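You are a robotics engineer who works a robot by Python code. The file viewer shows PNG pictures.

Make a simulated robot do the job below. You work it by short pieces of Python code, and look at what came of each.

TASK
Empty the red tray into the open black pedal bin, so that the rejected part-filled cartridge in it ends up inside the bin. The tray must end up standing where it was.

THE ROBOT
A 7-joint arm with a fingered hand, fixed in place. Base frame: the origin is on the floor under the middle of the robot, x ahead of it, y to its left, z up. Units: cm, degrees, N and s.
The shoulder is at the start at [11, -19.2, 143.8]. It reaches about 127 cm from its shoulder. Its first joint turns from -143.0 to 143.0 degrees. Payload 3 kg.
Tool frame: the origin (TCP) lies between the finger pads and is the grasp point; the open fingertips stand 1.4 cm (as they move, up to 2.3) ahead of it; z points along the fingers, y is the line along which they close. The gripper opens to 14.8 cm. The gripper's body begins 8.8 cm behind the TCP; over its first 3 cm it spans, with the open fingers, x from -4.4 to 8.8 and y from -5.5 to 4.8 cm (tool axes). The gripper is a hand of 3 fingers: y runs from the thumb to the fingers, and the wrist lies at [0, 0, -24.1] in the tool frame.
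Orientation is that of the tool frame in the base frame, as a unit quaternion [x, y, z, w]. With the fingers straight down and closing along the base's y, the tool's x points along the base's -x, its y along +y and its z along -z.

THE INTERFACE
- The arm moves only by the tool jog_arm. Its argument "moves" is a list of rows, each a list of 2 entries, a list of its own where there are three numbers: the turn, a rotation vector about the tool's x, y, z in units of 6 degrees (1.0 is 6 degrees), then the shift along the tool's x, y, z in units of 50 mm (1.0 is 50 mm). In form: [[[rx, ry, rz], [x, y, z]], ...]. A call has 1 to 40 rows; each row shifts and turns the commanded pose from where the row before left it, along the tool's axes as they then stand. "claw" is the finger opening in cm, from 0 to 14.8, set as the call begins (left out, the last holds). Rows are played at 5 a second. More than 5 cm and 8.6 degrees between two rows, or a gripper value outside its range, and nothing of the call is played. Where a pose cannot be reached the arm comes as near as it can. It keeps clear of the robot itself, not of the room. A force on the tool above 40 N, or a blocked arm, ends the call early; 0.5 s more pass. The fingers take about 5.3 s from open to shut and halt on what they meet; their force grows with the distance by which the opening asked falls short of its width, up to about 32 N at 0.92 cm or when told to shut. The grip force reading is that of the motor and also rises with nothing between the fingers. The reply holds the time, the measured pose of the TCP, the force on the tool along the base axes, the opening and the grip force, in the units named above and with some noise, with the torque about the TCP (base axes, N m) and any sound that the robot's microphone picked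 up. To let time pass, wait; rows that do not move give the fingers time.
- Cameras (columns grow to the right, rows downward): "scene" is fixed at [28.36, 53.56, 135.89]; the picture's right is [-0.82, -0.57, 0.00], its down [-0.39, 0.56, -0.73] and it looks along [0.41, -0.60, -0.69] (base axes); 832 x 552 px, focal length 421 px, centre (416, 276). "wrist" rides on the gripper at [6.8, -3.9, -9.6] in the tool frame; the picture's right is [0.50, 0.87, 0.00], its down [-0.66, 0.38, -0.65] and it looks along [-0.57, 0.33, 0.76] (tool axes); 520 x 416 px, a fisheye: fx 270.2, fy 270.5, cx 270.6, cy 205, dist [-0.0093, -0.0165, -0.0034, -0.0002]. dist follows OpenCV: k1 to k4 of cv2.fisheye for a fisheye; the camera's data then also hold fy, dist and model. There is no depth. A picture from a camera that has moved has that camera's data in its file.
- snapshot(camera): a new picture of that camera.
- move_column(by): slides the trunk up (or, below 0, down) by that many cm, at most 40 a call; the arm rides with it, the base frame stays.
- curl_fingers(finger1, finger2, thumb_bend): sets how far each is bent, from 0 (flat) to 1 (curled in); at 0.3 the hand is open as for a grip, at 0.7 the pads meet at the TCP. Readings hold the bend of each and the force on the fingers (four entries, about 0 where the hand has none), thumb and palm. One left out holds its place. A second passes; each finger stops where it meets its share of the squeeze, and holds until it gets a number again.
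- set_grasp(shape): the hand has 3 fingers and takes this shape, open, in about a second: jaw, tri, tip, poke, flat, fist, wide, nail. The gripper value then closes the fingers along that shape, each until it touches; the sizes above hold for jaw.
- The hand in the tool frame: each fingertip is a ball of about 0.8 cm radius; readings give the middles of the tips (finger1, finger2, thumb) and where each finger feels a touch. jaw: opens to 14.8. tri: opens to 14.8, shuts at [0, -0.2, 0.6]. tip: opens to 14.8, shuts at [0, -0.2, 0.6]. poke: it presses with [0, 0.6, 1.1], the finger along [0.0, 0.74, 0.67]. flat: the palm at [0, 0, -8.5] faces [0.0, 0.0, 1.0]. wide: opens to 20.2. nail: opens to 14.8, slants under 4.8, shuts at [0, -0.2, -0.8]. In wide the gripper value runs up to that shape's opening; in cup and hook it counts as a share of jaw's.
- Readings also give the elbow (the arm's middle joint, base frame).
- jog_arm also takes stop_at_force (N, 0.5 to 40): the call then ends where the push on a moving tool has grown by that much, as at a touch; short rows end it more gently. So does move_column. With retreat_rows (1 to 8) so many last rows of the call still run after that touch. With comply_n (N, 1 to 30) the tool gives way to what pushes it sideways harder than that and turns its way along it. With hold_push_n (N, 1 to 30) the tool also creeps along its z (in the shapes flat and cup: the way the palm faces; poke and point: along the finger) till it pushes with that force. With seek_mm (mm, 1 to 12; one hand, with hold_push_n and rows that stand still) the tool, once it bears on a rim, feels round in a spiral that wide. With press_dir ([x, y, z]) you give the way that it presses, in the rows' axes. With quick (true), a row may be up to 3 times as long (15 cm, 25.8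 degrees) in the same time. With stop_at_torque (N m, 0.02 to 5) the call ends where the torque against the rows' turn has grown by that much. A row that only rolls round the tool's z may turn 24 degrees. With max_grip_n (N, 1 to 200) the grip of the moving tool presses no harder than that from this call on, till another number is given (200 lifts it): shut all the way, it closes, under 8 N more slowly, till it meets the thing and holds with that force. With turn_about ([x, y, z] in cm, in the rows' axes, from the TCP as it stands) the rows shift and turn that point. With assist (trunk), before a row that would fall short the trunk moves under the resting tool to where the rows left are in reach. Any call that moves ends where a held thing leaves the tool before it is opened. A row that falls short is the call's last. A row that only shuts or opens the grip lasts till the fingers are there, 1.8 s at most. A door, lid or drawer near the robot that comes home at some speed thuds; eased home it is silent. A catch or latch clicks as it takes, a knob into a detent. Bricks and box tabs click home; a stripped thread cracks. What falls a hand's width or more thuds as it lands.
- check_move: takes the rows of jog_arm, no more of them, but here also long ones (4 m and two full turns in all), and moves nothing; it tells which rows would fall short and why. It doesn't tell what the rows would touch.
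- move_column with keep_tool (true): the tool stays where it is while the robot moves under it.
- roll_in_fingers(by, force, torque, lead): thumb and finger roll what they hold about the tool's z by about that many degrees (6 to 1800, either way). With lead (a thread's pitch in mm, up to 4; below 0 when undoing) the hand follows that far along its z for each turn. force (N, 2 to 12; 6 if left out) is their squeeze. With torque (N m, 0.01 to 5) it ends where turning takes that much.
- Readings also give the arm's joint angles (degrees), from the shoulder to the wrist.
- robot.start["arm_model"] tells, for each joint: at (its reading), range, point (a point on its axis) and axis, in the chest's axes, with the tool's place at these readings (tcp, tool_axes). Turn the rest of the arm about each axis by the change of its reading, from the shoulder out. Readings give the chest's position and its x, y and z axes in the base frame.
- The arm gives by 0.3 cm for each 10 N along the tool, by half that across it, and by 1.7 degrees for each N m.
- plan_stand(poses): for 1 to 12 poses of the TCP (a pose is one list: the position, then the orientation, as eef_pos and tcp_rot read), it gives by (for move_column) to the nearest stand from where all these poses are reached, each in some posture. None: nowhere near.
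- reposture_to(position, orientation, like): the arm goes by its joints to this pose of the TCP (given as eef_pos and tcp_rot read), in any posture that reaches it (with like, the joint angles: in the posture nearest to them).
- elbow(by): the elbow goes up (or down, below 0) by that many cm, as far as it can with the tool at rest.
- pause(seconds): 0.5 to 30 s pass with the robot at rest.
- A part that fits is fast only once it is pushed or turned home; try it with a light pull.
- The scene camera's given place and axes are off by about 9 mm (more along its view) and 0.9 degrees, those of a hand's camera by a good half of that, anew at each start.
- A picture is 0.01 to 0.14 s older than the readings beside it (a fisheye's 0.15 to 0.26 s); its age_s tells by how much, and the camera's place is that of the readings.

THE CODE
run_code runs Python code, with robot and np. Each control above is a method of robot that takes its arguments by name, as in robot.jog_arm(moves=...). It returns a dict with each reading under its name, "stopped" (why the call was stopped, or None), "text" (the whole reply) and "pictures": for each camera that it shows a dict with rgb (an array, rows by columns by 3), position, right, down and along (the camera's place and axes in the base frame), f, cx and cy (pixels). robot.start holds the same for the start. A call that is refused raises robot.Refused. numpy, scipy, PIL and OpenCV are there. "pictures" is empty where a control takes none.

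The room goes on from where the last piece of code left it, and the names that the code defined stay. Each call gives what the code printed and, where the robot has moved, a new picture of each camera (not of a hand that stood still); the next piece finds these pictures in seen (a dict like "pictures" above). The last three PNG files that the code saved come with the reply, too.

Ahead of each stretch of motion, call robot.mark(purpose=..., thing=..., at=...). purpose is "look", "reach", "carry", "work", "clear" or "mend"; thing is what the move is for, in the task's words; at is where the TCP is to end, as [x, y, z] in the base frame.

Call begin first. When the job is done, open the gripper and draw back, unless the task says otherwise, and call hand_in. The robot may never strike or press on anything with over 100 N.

Request:
begin()

```text
The code runs in /workdir/runs/start0.
time: 0.0
eef_pos: [88.11, -20.86, 93.36]
tcp_rot: [0.0, 1.0, 0.0, 0.0]
contact_force: [0.1, 0.1, 0.2]
ft_torque: [0.01, -0.02, 0.01]
width: 14.78
finger_force: 0.1
shape: jaw
bend: [0.3, 0.3, 0.3]
finger forces: [0.1, 0.1, 0.0, 0.0, 0.0, 0.1]
fingertips: [[7.1, 4.16, 0.56], [-7.06, 4.1, 0.53], [0.0, -8.24, 0.62]]
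joint angles: [35.1, 23.0, -25.2, 10.8, -18.2, -39.4, -85.4]
elbow: [61.97, -22.84, 118.58]
trunk travel left (down, up): [-55.6, 33.4]
chest position: [0.39, -0.31, 135.34]
chest axes: [[1.0, -0.0004, -0.0022], [0.0004, 1.0, 0.0015], [0.0022, -0.0015, 1.0]]
at 0 s; pictures: scene, wrist
```

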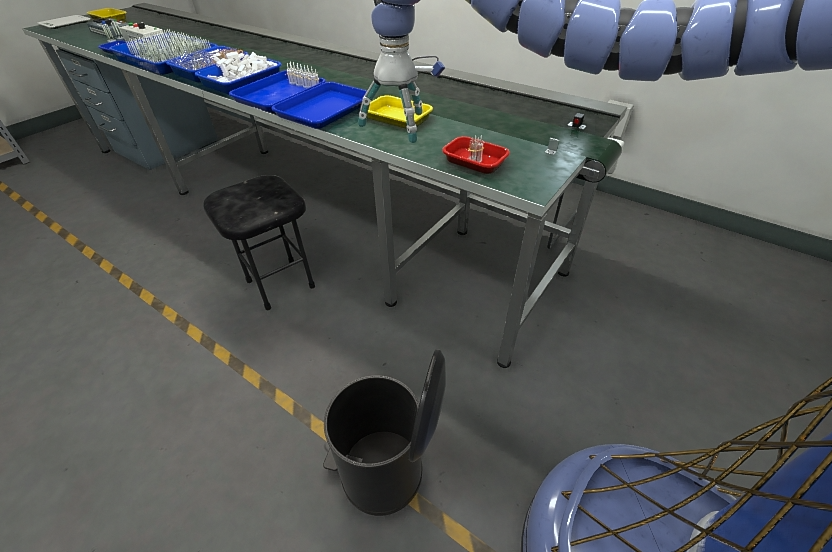

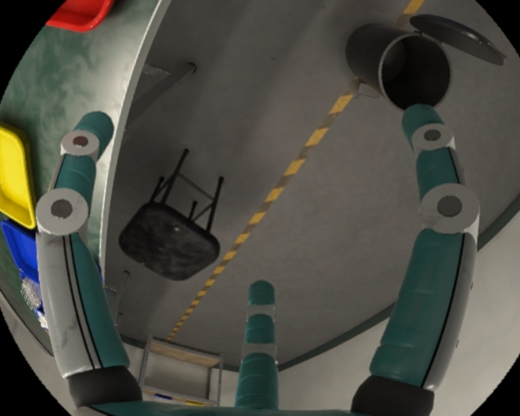

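```python
import numpy as np, cv2
from PIL import Image
print(robot.start.keys())
for k,v in robot.start.items():
    if k not in('pictures','text'): print(k,v)
for c,p in robot.start['pictures'].items():
    print(c,{k:v for k,v in p.items() if k!='rgb'})
S0=robot.start['pictures']['scene'];W0=robot.start['pictures']['wrist']
def crop(p,x0,y0,x1,y1,s,name):
    im=Image.fromarray(p['rgb'][y0:y1,x0:x1]).resize(((x1-x0)*s,(y1-y0)*s),Image.BICUBIC); im.save(name)
crop(S0,430,115,530,185,10,'a.png')
crop(S0,300,335,470,525,5,'b.png')
crop(S0,340,20,660,240,4,'c.png')
```

```text
dict_keys(['stopped', 'text', 'time', 'eef_pos', 'tcp_rot', 'contact_force', 'ft_torque', 'width', 'finger_force', 'shape', 'bend', 'finger forces', 'fingertips', 'joint angles', 'elbow', 'trunk travel left (down, up)', 'chest position', 'chest axes', 'pictures', 'arm_model'])
stopped None
time 0.0
eef_pos [88.11, -20.86, 93.36]
tcp_rot [0.0, 1.0, 0.0, 0.0]
contact_force [0.1, 0.1, 0.2]
ft_torque [0.01, -0.02, 0.01]
width 14.78
finger_force 0.1
shape jaw
bend [0.3, 0.3, 0.3]
finger forces [0.1, 0.1, 0.0, 0.0, 0.0, 0.1]
fingertips [[7.1, 4.16, 0.56], [-7.06, 4.1, 0.53], [0.0, -8.24, 0.62]]
joint angles [35.1, 23.0, -25.2, 10.8, -18.2, -39.4, -85.4]
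elbow [61.97, -22.84, 118.58]
trunk travel left (down, up) [-55.6, 33.4]
chest position [0.39, -0.31, 135.34]
chest axes [[1.0, -0.0004, -0.0022], [0.0004, 1.0, 0.0015], [0.0022, -0.0015, 1.0]]
arm_model {'at': [35.05, 23.05, -25.22, 10.77, -18.22, -39.38, -85.38], 'range': [[-141.0, 141.0], [-24.0, 37.0], [-36.0, 36.0], [-17.0, 37.0], [-164.0, 164.0], [-39.0, 39.0], [-172.0, 172.0]], 'point': [[10.68, -18.98, 8.56], [17.97, -24.1, -12.75], [31.52, -29.46, -18.11], [61.84, -22.59, -16.74], [68.82, -22.01, -12.96], [87.6, -20.51, -17.4], [87.62, -20.52, -23.4]], 'axis': [[0.0022, -0.0015, -1.0], [-1.7231, -2.4558, -0.0001], [-0.5788, 0.4062, -1.8708], [0.8981, -3.7423, -1.0903], [0.8772, 0.0722, 0.4747], [0.2417, -2.9902, 0.0081], [0.0036, -0.0024, -1.0]], 'slides': [False, False, False, False, False, False, False], 'tcp': [87.68, -20.56, -41.47], 'tool_axes': [[-1.0, 0.0, -0.0036], [0.0, 1.0, -0.0024], [0.0036, -0.0024, -1.0]]}
scene {'position': array([ 28.36,  53.56, 135.89]), 'right': array([-0.8222, -0.5693,  0.    ]), 'down': array([-0.3902,  0.5636, -0.7281]), 'along': array([ 0.4145, -0.5986, -0.6855]), 'f': 421.3, 'cx': 416.0, 'cy': 276.0, 'age_s': 0.121}
wrist {'position': array([ 81.35, -24.83, 103.01]), 'right': array([-5.003e-01,  8.658e-01, -6.000e-04]), 'down': array([0.6555, 0.3792, 0.6532]), 'along': array([ 0.5658,  0.3265, -0.7572]), 'f': 270.2, 'cx': 270.6, 'cy': 205.0, 'fy': 270.5, 'dist': array([-0.0093, -0.0165, -0.0034, -0.0002]), 'model': 'fisheye', 'age_s': 0.236}
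at 0 s; pictures: a.png, b.png, c.png
```

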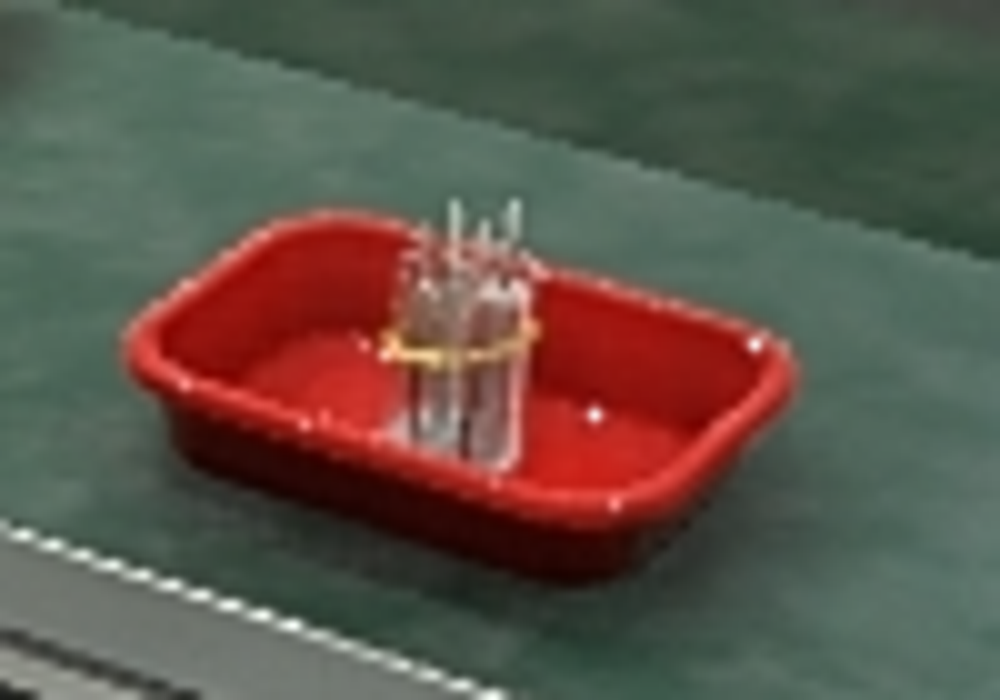

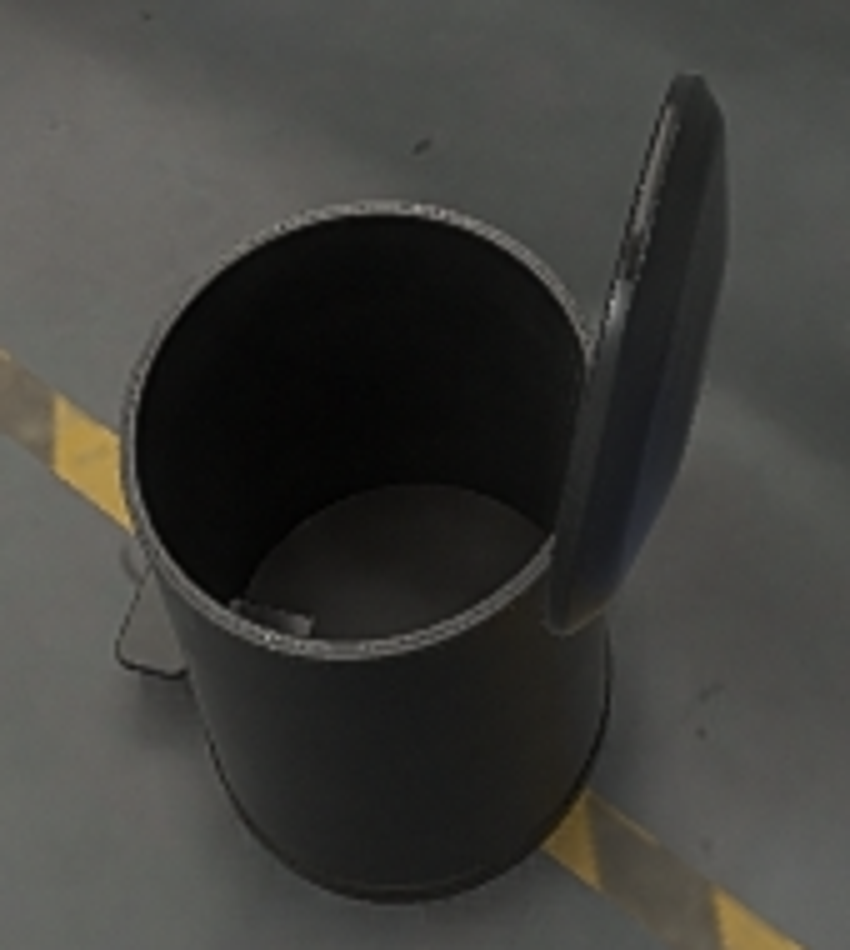

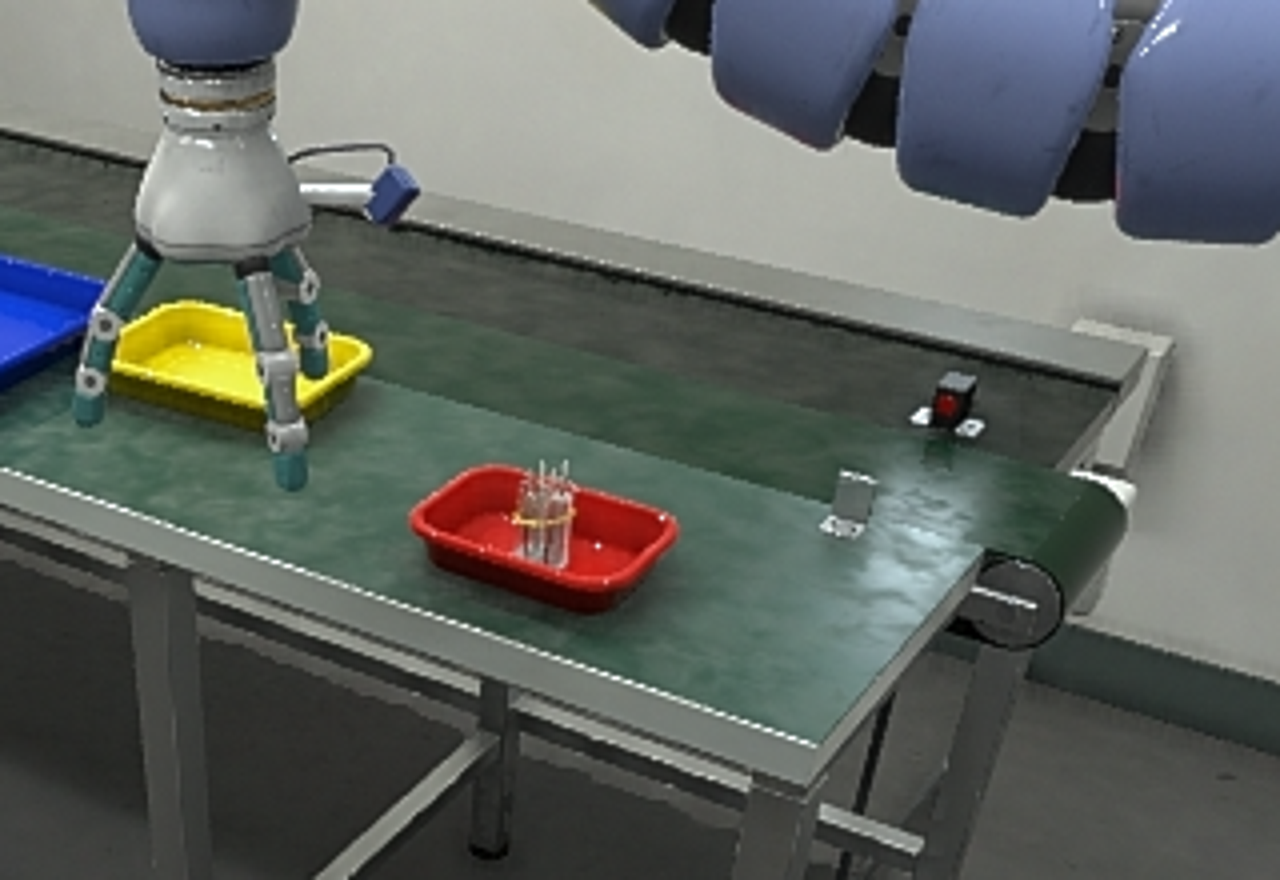

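```python
from scipy.spatial.transform import Rotation as Rot
from scipy.optimize import least_squares
def ray(p,u,v):
    if p.get('model')=='fisheye':
        K=np.array([[p['f'],0,p['cx']],[0,p['fy'],p['cy']],[0,0,1]])
        xd=(u-p['cx'])/p['f']; yd=(v-p['cy'])/p['fy']; td=np.hypot(xd,yd); t=td
        k=p['dist']
        for i in range(30):
            t=td/(1+k[0]*t**2+k[1]*t**4+k[2]*t**6+k[3]*t**8)
        d=np.array([np.sin(t)*xd/max(td,1e-9),np.sin(t)*yd/max(td,1e-9),np.cos(t)])
    else:
        d=np.array([(u-p['cx'])/p['f'],(v-p['cy'])/p['f'],1.0])
    w=d[0]*np.array(p['right'])+d[1]*np.array(p['down'])+d[2]*np.array(p['along'])
    return np.array(p['position'],float),w/np.linalg.norm(w)
def proj(p,X):
    X=np.atleast_2d(X)-np.array(p['position'])
    x=X@np.array(p['right']);y=X@np.array(p['down']);z=X@np.array(p['along'])
    if p.get('model')=='fisheye':
        r=np.hypot(x,y);t=np.arctan2(r,z);k=p['dist']
        td=t*(1+k[0]*t**2+k[1]*t**4+k[2]*t**6+k[3]*t**8)
        return np.c_[p['cx']+p['f']*td*x/np.maximum(r,1e-9),p['cy']+p['fy']*td*y/np.maximum(r,1e-9)]
    return np.c_[p['cx']+p['f']*x/z,p['cy']+p['f']*y/z]
def onz(p,u,v,z):
    o,d=ray(p,u,v);return o+d*(z-o[2])/d[2]
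def tri(*obs):
    A=np.zeros((3,3));b=np.zeros(3);rs=[]
    for p,u,v in obs:
        o,d=ray(p,u,v);M=np.eye(3)-np.outer(d,d);A+=M;b+=M@o;rs.append((o,M))
    X=np.linalg.solve(A,b);return X,[np.linalg.norm(M@(X-o)) for o,M in rs]
np.set_printoptions(precision=2,suppress=True)
crop(W0,320,0,520,140,5,'a.png')
crop(W0,0,0,220,260,4,'b.png')
crop(S0,480,150,640,390,4,'c.png')
print(onz(S0,504,365,0),onz(S0,391,303,0),onz(S0,380,490,0))
```

```text
[ 54.32 -43.33   0.  ] [109.71 -44.57   0.  ] [65.26 19.61  0.  ]
at 0 s; pictures: a.png, b.png, c.png
```

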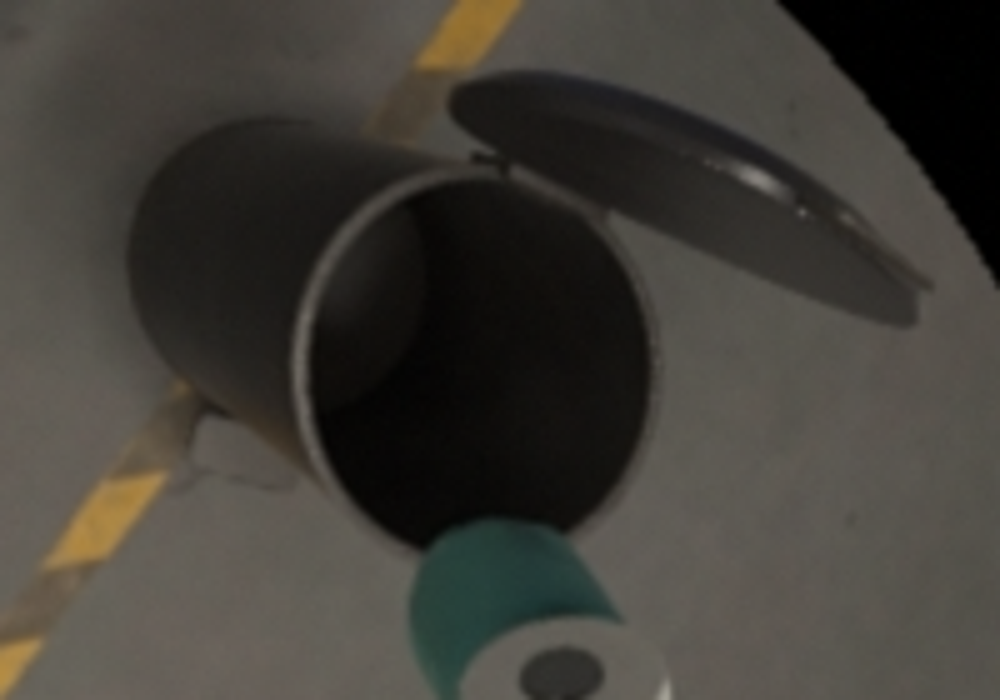

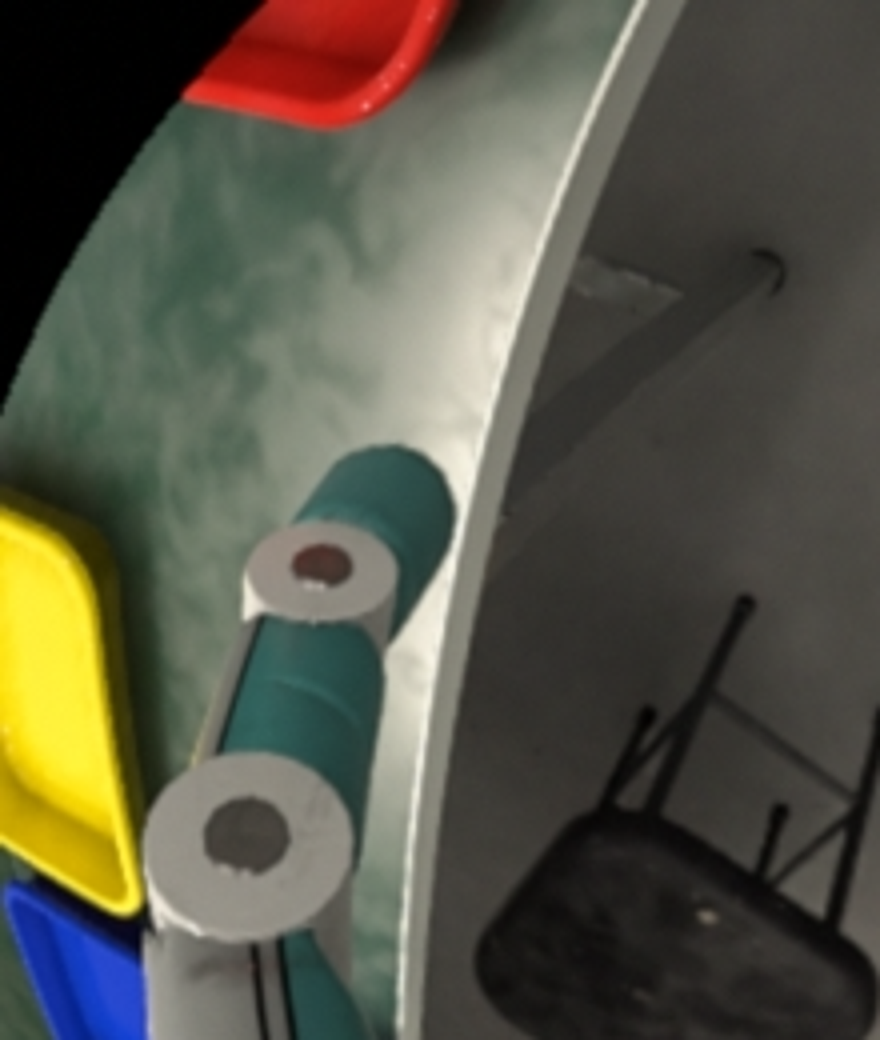

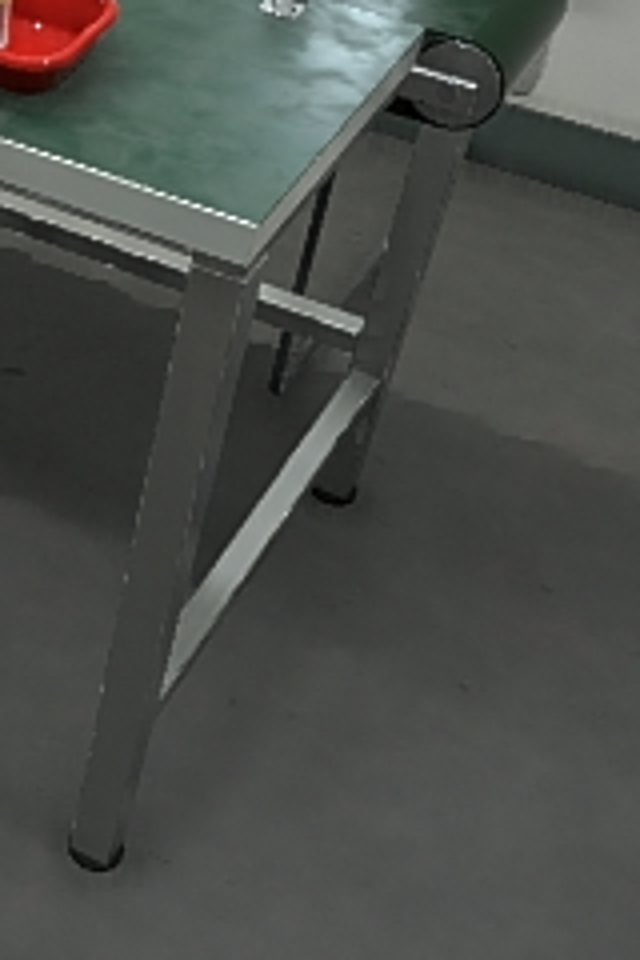

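```python
print('leg',tri((S0,391,302),(W0,191,68)))
for z in (70,72,74,75,76,78,80):
    print(z,[onz(S0,*q,z)[:2] for q in [(544.3,205.8),(340,136.5),(585,156)]],[onz(W0,*q,z)[:2] for q in [(159.5,0),(130,77),(102,225)]])
# bin rim
sp=np.array([(125,450),(160,325),(250,235),(385,205),(480,225),(560,295),(545,555),(450,625),(340,652),(240,630),(160,560)])/5+[300,335]-0.4
wp=np.array([(300,370),(320,270),(385,198),(460,172),(620,245),(655,370),(630,465),(580,528),(400,545),(325,470)])/5+[320,0]-0.4
def res(x):
    r=[]
    for P,pts in((S0,sp),(W0,wp)):
        for u,v in pts:
            r.append(np.linalg.norm(onz(P,u,v,x[2])[:2]-x[:2])-x[3])
    return r
f=least_squares(res,[60,20,40,12]);print(f.x,np.round(f.fun,2))
print('lid top',tri((S0,300+690/5,335+75/5),(W0,320+720/5,130/5)))
```

```text
leg (array([110.37, -41.91,   3.36]), [np.float64(2.3387027402420597), np.float64(2.3387027402420406)])
70 [array([ 55.12, -47.57]), array([130.96, -47.63]), array([ 55.35, -82.53])] [array([ 84.96, -37.89]), array([ 96.04, -37.73]), array([127.84, -37.6 ])]
72 [array([ 54.31, -44.5 ]), array([127.85, -44.56]), array([ 54.53, -78.4 ])] [array([ 84.74, -37.1 ]), array([ 95.15, -36.95]), array([125.03, -36.83])]
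74 [array([ 53.5 , -41.43]), array([124.73, -41.49]), array([ 53.71, -74.27])] [array([ 84.52, -36.31]), array([ 94.26, -36.17]), array([122.21, -36.05])]
75 [array([ 53.09, -39.89]), array([123.18, -39.95]), array([ 53.3, -72.2])] [array([ 84.42, -35.91]), array([ 93.82, -35.77]), array([120.8 , -35.67])]
76 [array([ 52.68, -38.36]), array([121.62, -38.42]), array([ 52.89, -70.14])] [array([ 84.31, -35.52]), array([ 93.37, -35.38]), array([119.39, -35.28])]
78 [array([ 51.87, -35.29]), array([118.5 , -35.35]), array([ 52.07, -66.01])] [array([ 84.09, -34.73]), array([ 92.48, -34.6 ]), array([116.57, -34.51])]
80 [array([ 51.06, -32.22]), array([115.39, -32.27]), array([ 51.25, -61.88])] [array([ 83.87, -33.94]), array([ 91.59, -33.82]), array([113.76, -33.73])]
[70.04 15.61 34.04 12.15] [-1.1  -1.04 -0.27  0.24  0.86  1.07  1.24  0.8   0.5   0.02 -0.64  0.17
 -0.36 -1.12 -1.55 -1.09 -0.57  0.1   0.8   1.14  0.79]
lid top (array([58.3 ,  3.31, 57.74]), [np.float64(1.0238928093464355), np.float64(1.0238928093464195)])
at 0 s; pictures: none, as the robot has not moved
```

```python
from PIL import ImageDraw
def pose(r): return np.array(r['eef_pos'],float),Rot.from_quat(r['tcp_rot'])
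def tips(r):
    p,R=pose(r);return p+R.apply(np.array(r['fingertips']))
def over(p,x0,y0,x1,y1,s,name,pts=None,lines=None,gain=1.0):
    a=np.clip(p['rgb'][y0:y1,x0:x1].astype(float)*gain,0,255).astype(np.uint8)
    im=Image.fromarray(a).resize(((x1-x0)*s,(y1-y0)*s),Image.BICUBIC);d=ImageDraw.Draw(im)
    T=lambda X:(proj(p,X)-[x0,y0]+0.5)*s
    if pts is not None:
        for u,v in T(pts): d.ellipse([u-3,v-3,u+3,v+3],outline=(255,0,255))
    for L in lines or []:
        d.line([tuple(q) for q in T(L)],fill=(0,255,255),width=1)
    im.save(name)
T=tips(robot.start);print(T,proj(S0,T),proj(W0,T))
over(S0,350,50,460,150,9,'a.png',np.vstack([T,W0['position']]))
over(S0,0,170,340,450,3,'b.png')
over(W0,150,0,430,350,3,'c.png',T,gain=1.5)
```

```text
[[ 81.01 -16.7   92.8 ]
 [ 95.17 -16.76  92.83]
 [ 88.11 -29.1   92.74]] [[401.16 146.26]
 [352.79 130.27]
 [407.61 119.84]] [[430.6  120.44]
 [271.74 284.05]
 [113.43 118.32]]
at 0 s; pictures: a.png, b.png, c.png
```

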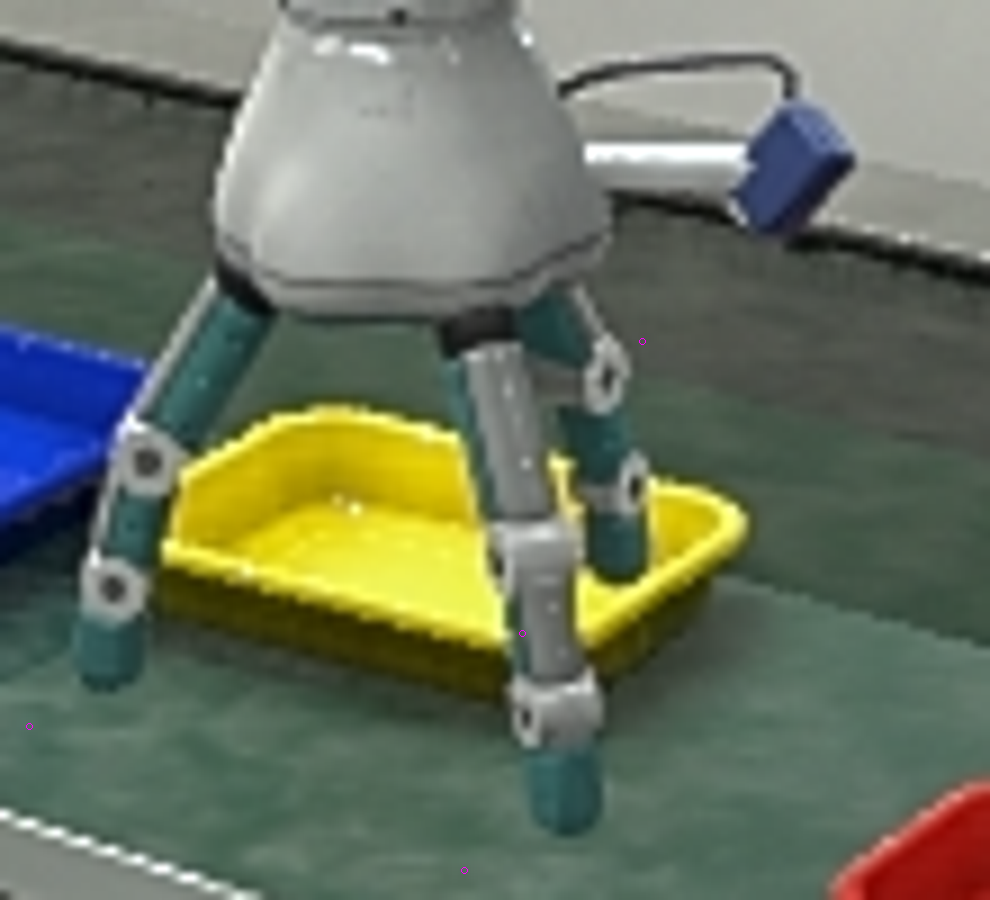

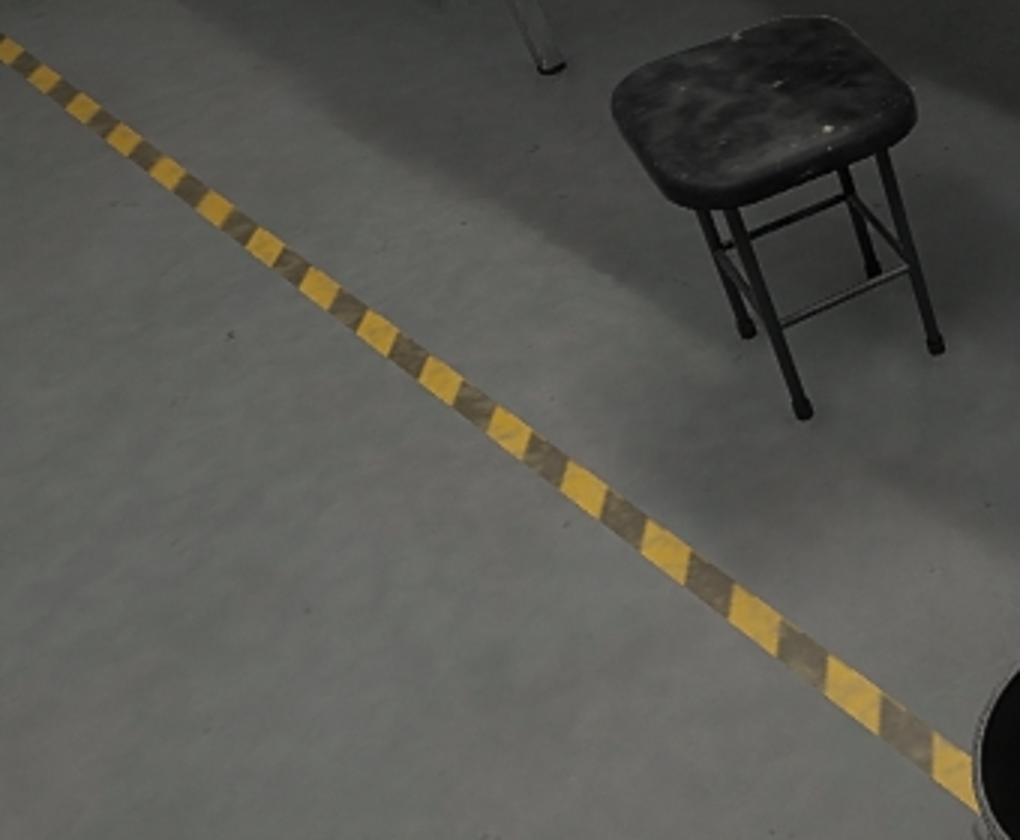

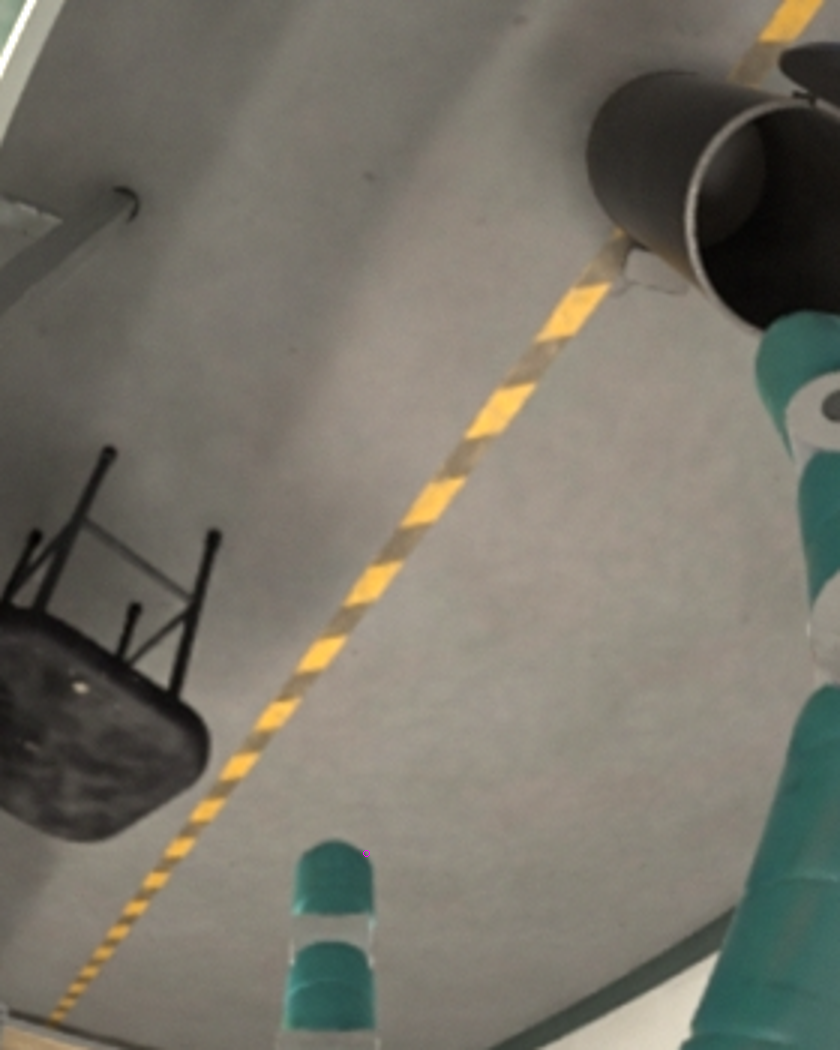

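```python
def cv(pts,s,x0,y0): return np.array(pts,float)/s+[x0,y0]-0.5
def adj(p,c):
    q=dict(p);B=np.array([p['right'],p['down'],p['along']],float).T
    q['position']=np.array(p['position'])+B@c[:3]
    B2=B@Rot.from_rotvec(np.radians(c[3:6])).as_matrix()
    q['right'],q['down'],q['along']=B2.T;return q
tipS=cv([(565,800),(105,658),(618,552)],9,350,50)
tipW=np.vstack([cv([(500,608)],5,320,0),cv([(335,880)],3,150,0),cv([(388,513)],4,0,0)])
flS=np.vstack([cv([(853,695),(755,619),(666,552),(584,489),(510,433),(441,381),(379,333),(320,288),(266,247)],3,0,170),cv([(421,147)],5,300,335)])
flW=cv([(500,411),(432,502),(373,583),(321,654),(276,715),(239,766),(207,810),(180,848),(155,882),(369,177)],3,150,0)
stS=cv([(936,349),(803,413),(747,333),(874,272)],3,0,170);stW=cv([(108,453),(213,536),(134,608),(35,537)],3,150,0)
spS=cv([(828,129)],3,0,170)[0];spW=cv([(80,687)],3,150,0)[0]
edS=[(544.3,205.8),(339.6,136.3)];edW=cv([(640,0),(520,310),(412,860)],4,0,0)
def res0(x):
    S=adj(S0,x[:6]);W=adj(W0,x[6:12]);r=[]
    r+=list(x[:3]/[0.6,0.6,1.0])+list(x[3:6]/0.7)+list(x[6:9]/0.4)+list(x[9:12]/0.4)
    r+=list((proj(S,T)-tipS).ravel()/0.7)+list((proj(W,T)-tipW).ravel()/2.0)
    for a,b in zip(flS,flW): r+=list((proj(W,onz(S,*a,0))[0]-b)/0.8)
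    for a,b in zip(stS,stW): r+=list((proj(W,onz(S,*a,0.8))[0]-b)/1.2)
    r.append(tri((S,*spS),(W,*spW))[1][0]/0.2)
    h=x[12];A=onz(S,*edS[0],h);B=onz(S,*edS[1],h);n=np.cross((B-A)/np.linalg.norm(B-A),[0,0,1])
    for b in edW: r.append((onz(W,*b,h)-A)@n/0.25)
    for P,pts in((S,sp),(W,wp)):
        for u,v in pts: r.append((np.linalg.norm(onz(P,u,v,x[15])[:2]-x[13:15])-x[16])/0.25)
    return np.array(r)
f=least_squares(res0,np.r_[np.zeros(12),78,70,15,34,12]);print(f.x,np.round(f.fun,1))
print(np.sqrt(np.diag(np.linalg.inv(f.jac.T@f.jac))))
X0=f.x.copy();cS=X0[:6];cW=X0[6:12];S=adj(S0,cS);W=adj(W0,cW);h=X0[12]
print('corner',onz(S,*edS[0],h),onz(S,*edS[1],h))
print('lid top',tri((S,300+690/5,335+75/5),(W,320+720/5,130/5)))
```

```text
[-0.65  0.17  2.12 -0.53 -1.05  0.    0.63 -0.27  0.27  0.31  0.5   0.6
 75.22 70.33 17.15 34.59 12.  ] [-1.1  0.3  2.1 -0.8 -1.5  0.   1.6 -0.7  0.7  0.8  1.2  1.5 -1.1 -0.3
  1.  -0.4 -0.5  0.8  0.3  0.8  0.  -1.3 -0.2 -0.4  0.2 -0.6 -0.1 -0.2
 -0.  -0.2 -0.4  0.1  0.2 -0.2 -0.   0.2 -0.1 -0.  -0.4  0.   0.3 -0.7
  0.  -0.3  0.6  0.3  0.6  0.5  0.8  0.5 -0.7  0.6  0.1  0.3 -0.1 -0.2
 -0.2  0.   1.2  0.2  0.4 -0.4  0.3 -0.1  0.6  0.6  0.  -0.2  0.3 -0.4
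 -0.8  0.7 -0.3 -0.7 -0.2 -0.6 -0.3]
[0.41 0.39 0.5  0.21 0.24 0.23 0.1  0.08 0.1  0.22 0.27 0.22 0.2  0.35
 0.35 0.25 0.07]
corner [ 54.7  -34.94  75.22] [122.09 -34.66  75.22]
lid top (array([58.72,  4.85, 58.06]), [np.float64(0.2683733611745121), np.float64(0.26837336117450294)])
at 0 s; pictures: none, as the robot has not moved
```

```python
# average a few stills for less grain
def avg(cam,n=6):
    ps=[robot.snapshot(camera=cam)['pictures'][cam] for i in range(n)]
    q=dict(ps[-1]);q['rgb']=np.mean([p['rgb'] for p in ps],0).astype(np.uint8);return q
Sa=adj(avg('scene'),cS)
trS=cv([(187,385),(308,424),(495,485),(570,505),(615,503),(700,455),(760,400),(783,370),(755,345),(650,305),(540,272),(400,228),(330,215),(260,240),(185,295),(138,345)],10,430,115)
trW=cv([(195,92),(260,105),(320,117),(365,105),(400,70),(430,15)],4,0,0)
def sdf(P,x):
    c,s=np.cos(np.radians(x[3])),np.sin(np.radians(x[3]));d=P[:2]-x[:2]
    q=np.abs([c*d[0]+s*d[1],-s*d[0]+c*d[1]])-np.array(x[4:6])+x[6]
    return np.linalg.norm(np.maximum(q,0))+min(max(q),0)-x[6]
def rr(x,n=8):
    P=[]
    for k,(sx,sy) in enumerate([(1,1),(-1,1),(-1,-1),(1,-1)]):
        for a in np.linspace(0,np.pi/2,n)+k*np.pi/2:
            P.append([sx*(x[4]-x[6])+x[6]*np.cos(a),sy*(x[5]-x[6])+x[6]*np.sin(a),0])
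    P.append(P[0]);P=np.array(P)
    Q=np.vstack([np.linspace(P[i],P[i+1],5,endpoint=False) for i in range(len(P)-1)]+[P[-1:]])
    return Rot.from_euler('z',x[3],degrees=True).apply(Q)+x[:3]
f=least_squares(lambda x:[sdf(onz(S,*q,x[2]),x) for q in trS]+[sdf(onz(W,*q,x[2]),x) for q in trW],[76,-48,79,0,9,6,2]);print(f.x,f.fun)
tray=f.x
over(Sa,430,115,530,185,10,'a.png',lines=[rr(tray),rr(np.r_[tray[:2],75.2,tray[3],tray[4]-1.3,tray[5]-1.3,2])])
print('cart base',onz(S,*cv([(465,450)],10,430,115)[0],75.5))
for z in (82,83,84,85): print(onz(S,*cv([(470,230)],10,430,115)[0],z))
over(Sa,455,125,495,170,20,'b.png')
```

```text
[ 80.25 -45.27  78.12  -0.54   8.03   5.63 -60.48] [ 0.02  0.    0.02 -0.18 -0.36  0.27  0.18 -0.09 -0.34  0.12  0.13  0.26
 -0.18  0.15  0.08 -0.47  0.12  0.1   0.02 -0.52  0.21  0.46]
cart base [ 79.54 -45.14  75.5 ]
[ 79.93 -44.99  82.  ]
[ 78.97 -43.12  83.  ]
[ 78.01 -41.25  84.  ]
[ 77.05 -39.38  85.  ]
at 0 s; pictures: a.png, b.png
```

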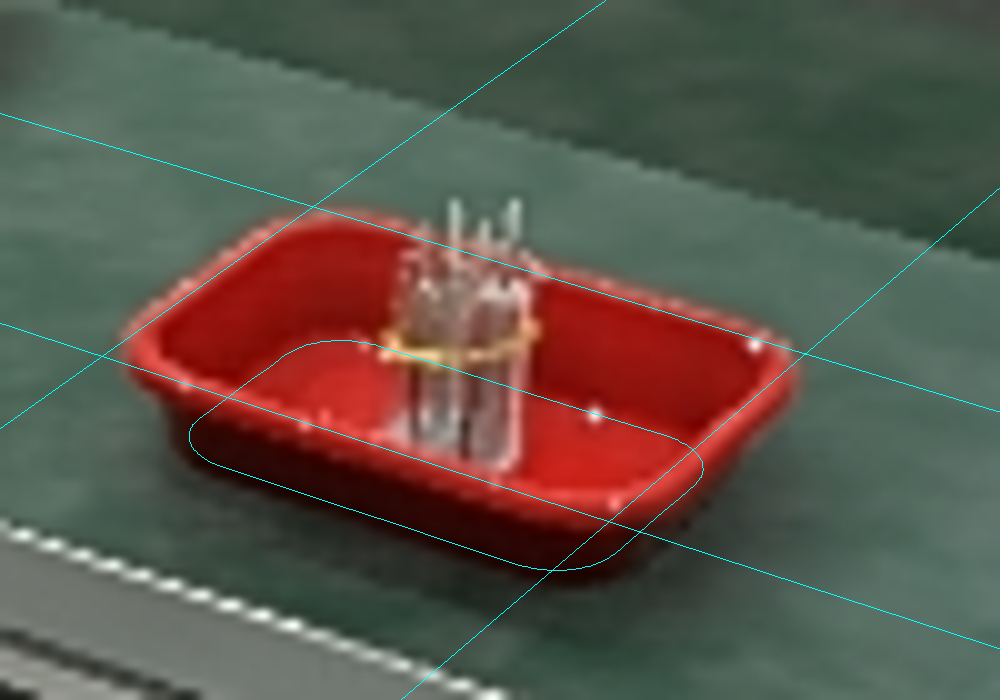

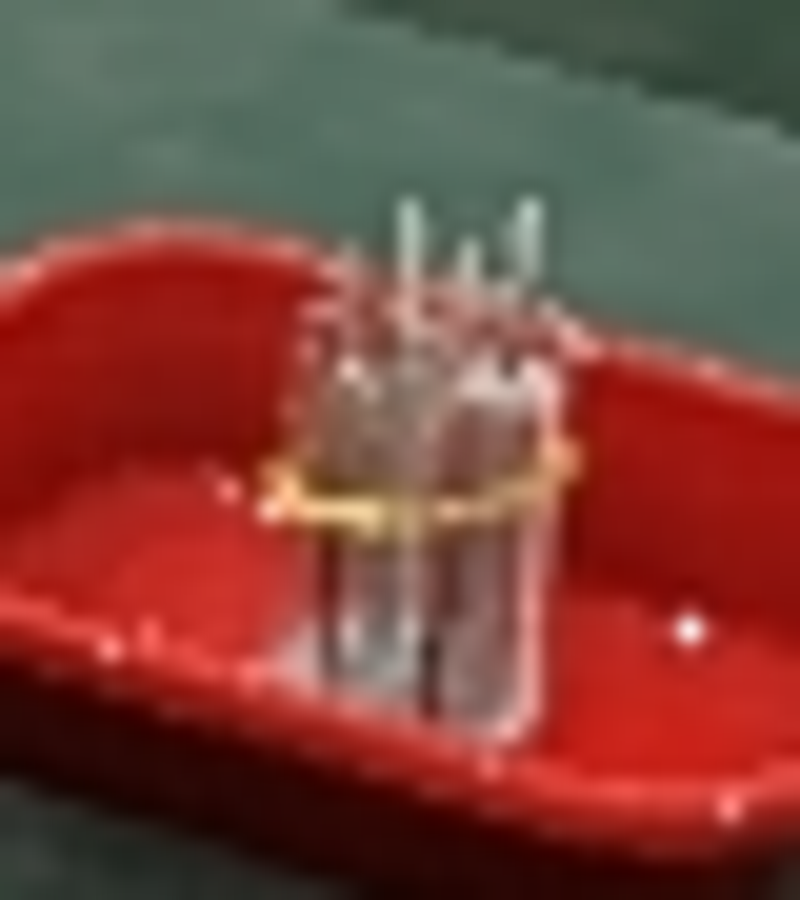

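```python
f=least_squares(lambda x:[sdf(onz(S,*q,x[2]),x) for q in trS]+[sdf(onz(W,*q,x[2]),x) for q in trW],[80.2,-45.2,78.2,0,8.2,5.8,2.5]);print(f.x,f.fun)
tray=f.x
over(Sa,430,115,530,185,10,'a.png',lines=[rr(tray),rr(np.r_[tray[:2],75.2,tray[3],tray[4]-1.0,tray[5]-1.0,2])])
# lid: inner-face edge circle
lS=cv([(680,78),(650,160),(615,290),(583,400),(560,500),(550,590),(560,632)],5,300,335)
lW=cv([(450,105),(480,143),(560,185),(700,255),(800,300),(900,325),(918,305),(850,240),(760,185),(650,135),(550,100),(480,88)],5,320,0)
def lidax(x):
    n=Rot.from_euler('z',x[3],degrees=True).apply([np.cos(np.radians(x[4])),0,np.sin(np.radians(x[4]))]);a=np.cross([0,0,1],n);a/=np.linalg.norm(a);return n,a,np.cross(n,a)
def lidc(x,N=400):
    n,a,b=lidax(x);t=np.linspace(0,2*np.pi,N)[:,None];return x[:3]+x[5]*(a*np.cos(t)+b*np.sin(t))
def rl(x):
    C=lidc(x,2000);a=proj(S,C);b=proj(W,C)
    return [np.linalg.norm(a-q,axis=1).min() for q in lS]+[np.linalg.norm(b-q,axis=1).min() for q in lW]+[(x[5]-12.3)*2]
f=least_squares(rl,[60,7,47,45,5,12.3],diff_step=1e-3);lid=f.x;print(lid,f.fun)
t=np.linspace(0,2*np.pi,80);binc=np.c_[70.33+12*np.cos(t),17.15+12*np.sin(t),34.6+0*t]
over(Sa,300,335,470,525,5,'b.png',lines=[lidc(lid),binc,binc*[1,1,0]],gain=1.6)
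AM=robot.start['arm_model'];ch=np.array(robot.start['chest position']);CA=np.array(robot.start['chest axes']).T
def fk(q,dz=0):
    P=np.vstack([AM['point'],AM['tcp']]).astype(float);A=np.array(AM['axis'],float);Rt=np.array(AM['tool_axes']).T
    for i in range(7):
        R=cv2.Rodrigues(A[i]*np.radians(q[i]-AM['at'][i]))[0]
        P[i+1:]=(P[i+1:]-P[i])@R.T+P[i];A[i+1:]=A[i+1:]@R.T;Rt=R@Rt
    return P@CA.T+ch+[0,0,dz],A@CA.T,CA@Rt
P,A,Rt=fk(robot.start['joint angles']);print(P)
over(Sa,0,0,832,552,2,'c.png',pts=P[1:],lines=[P[1:]])
n,a,b=lidax(lid);print(lid[:3]+12.3*a,lid[:3]-12.3*a,lid[:3]+12.3*b)
```

```text
[ 79.99 -44.76  78.44  -1.14   8.21   5.71   2.68] [ 0.02 -0.03 -0.08  0.01  0.01  0.08 -0.05  0.05 -0.21 -0.01 -0.03  0.04
  0.21 -0.07 -0.18 -0.22  0.14  0.08  0.01  0.07  0.05  0.13]
[58.07 12.24 45.71 42.23  1.31 20.61] [10.75  2.37  7.06  1.36  8.12 12.37 11.57  9.42  2.    5.28  0.28  5.38
  6.13  1.46  4.59  1.19  6.86 11.47 12.99 16.61]
[[ 11.08 -19.31 143.85]
 [ 18.32 -24.4  122.51]
 [ 31.84 -29.77 117.08]
 [ 62.18 -22.96 118.33]
 [ 69.17 -22.41 122.1 ]
 [ 87.94 -20.94 117.61]
 [ 87.94 -20.92 111.61]
 [ 87.93 -20.9   93.54]]
[49.8  21.35 45.71] [66.34  3.14 45.71] [57.86 12.05 58.01]
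at 0 s; pictures: a.png, b.png, c.png
```

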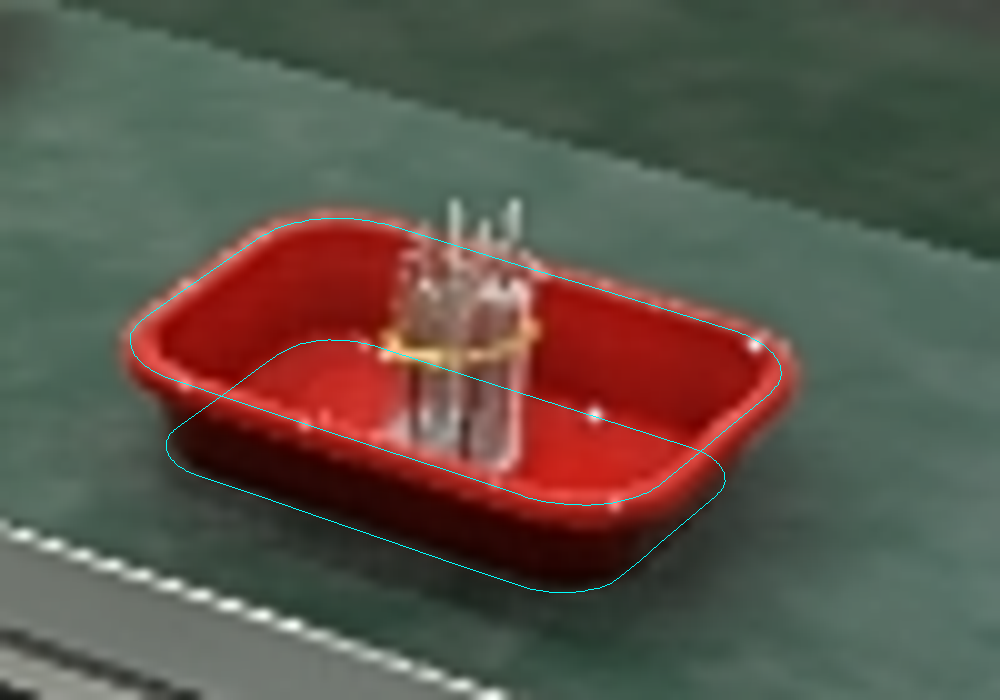

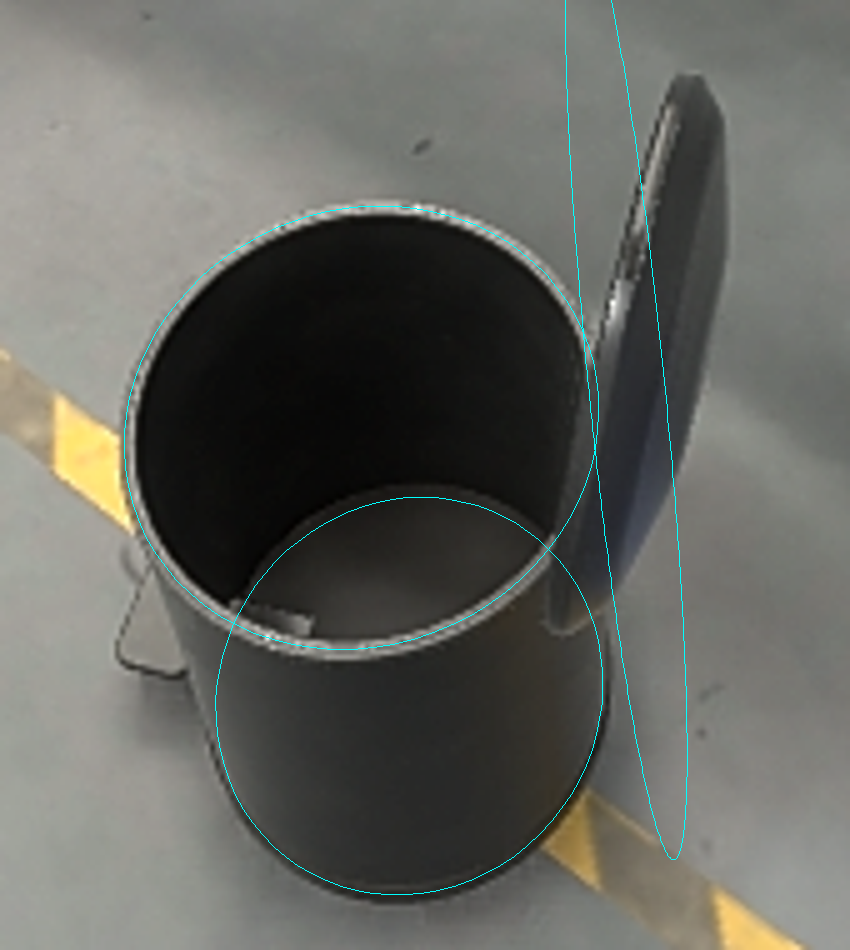

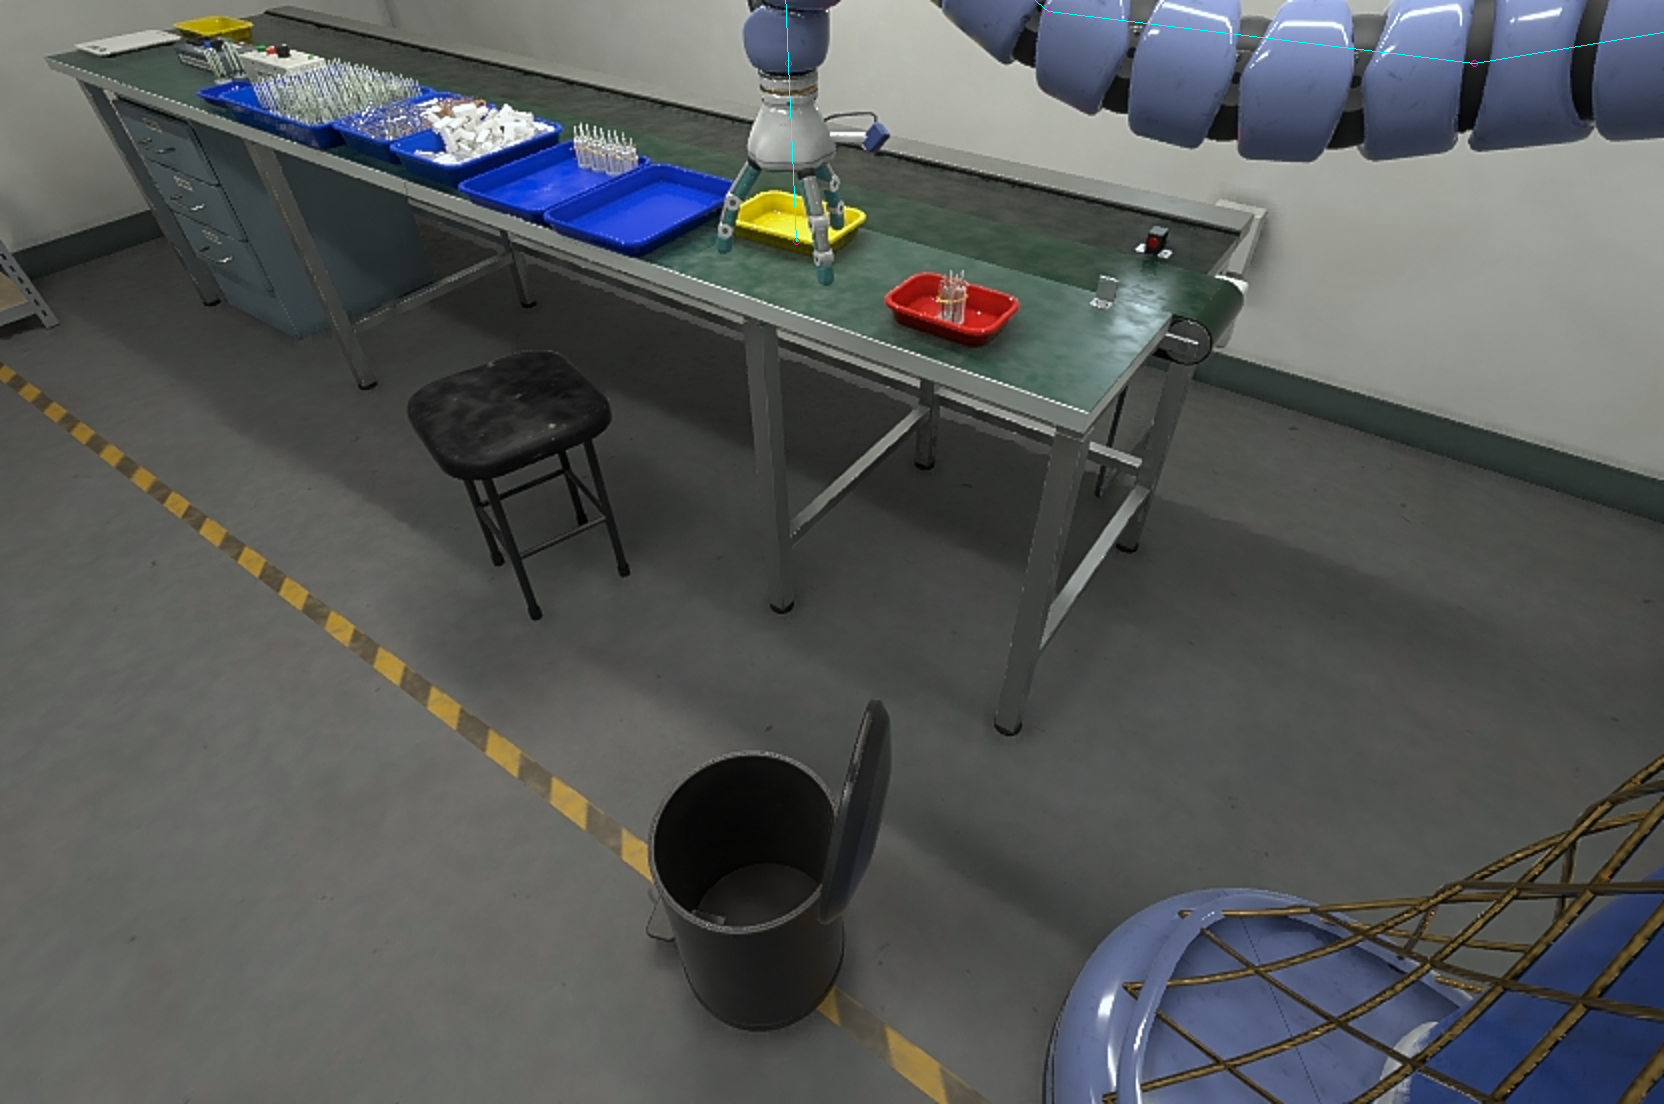

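```python
BC=np.array([70.33,17.15,34.6])
def lid_from(y):
    x=np.r_[0,0,0,y[0],y[1],12.3];n,a,b=lidax(x)
    hn=np.array([np.cos(np.radians(y[0])),np.sin(np.radians(y[0])),0])
    x[:3]=BC-y[2]*hn+[0,0,y[3]]+12.3*b;return x
best=None
for az in (25,35,45,55):
    for el in (-10,0,10,20):
        f=least_squares(lambda y:rl(lid_from(y))+[(y[2]-12.5),y[3]],[az,el,12.5,0.1],diff_step=1e-2)
        if best is None or f.cost<best.cost: best=f
lid=lid_from(best.x);print(best.x,lid,best.fun)
over(Sa,300,335,470,525,5,'b.png',lines=[lidc(lid),binc],gain=1.6)
over(W,320,0,520,140,5,'a.png',lines=[lidc(lid),binc],gain=1.6)
n,a,b=lidax(lid);print(lid[:3]+12.3*a,lid[:3]-12.3*a,lid[:3]+12.3*b)
print('base rim',[onz(S,*q,20) for q in [(530,520),(560,465),(620,446),(700,470)]])
print('stool',[onz(S,*q,46) for q in [(305,205),(225,235),(275,177)]])
print('yellow',[onz(S,*q,78.4) for q in [(433,108),(413,122),(368,110)]])
```

```text
[20.08  4.23 12.52  0.27] [57.71 12.54 47.14 20.08  4.23 12.3 ] [0.61 0.2  0.29 0.47 0.47 0.94 2.65 0.01 1.12 0.59 1.2  1.51 0.45 1.02
 0.37 0.09 0.31 0.44 0.93 0.   0.02 0.27]
[53.49 24.09 47.14] [61.94  0.99 47.14] [56.86 12.23 59.41]
base rim [array([27.37, 10.65, 20.  ]), array([26.42, -6.16, 20.  ]), array([ 14.97, -20.5 ,  20.  ]), array([ -4.01, -26.01,  20.  ])]
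stool [array([139.78, -29.14,  46.  ]), array([149.18,  -1.03,  46.  ]), array([164.51, -36.27,  46.  ])]
yellow [array([105.69, -62.32,  78.4 ]), array([104.88, -49.97,  78.4 ]), array([122.45, -49.22,  78.4 ])]
at 0 s; pictures: b.png, a.png
```

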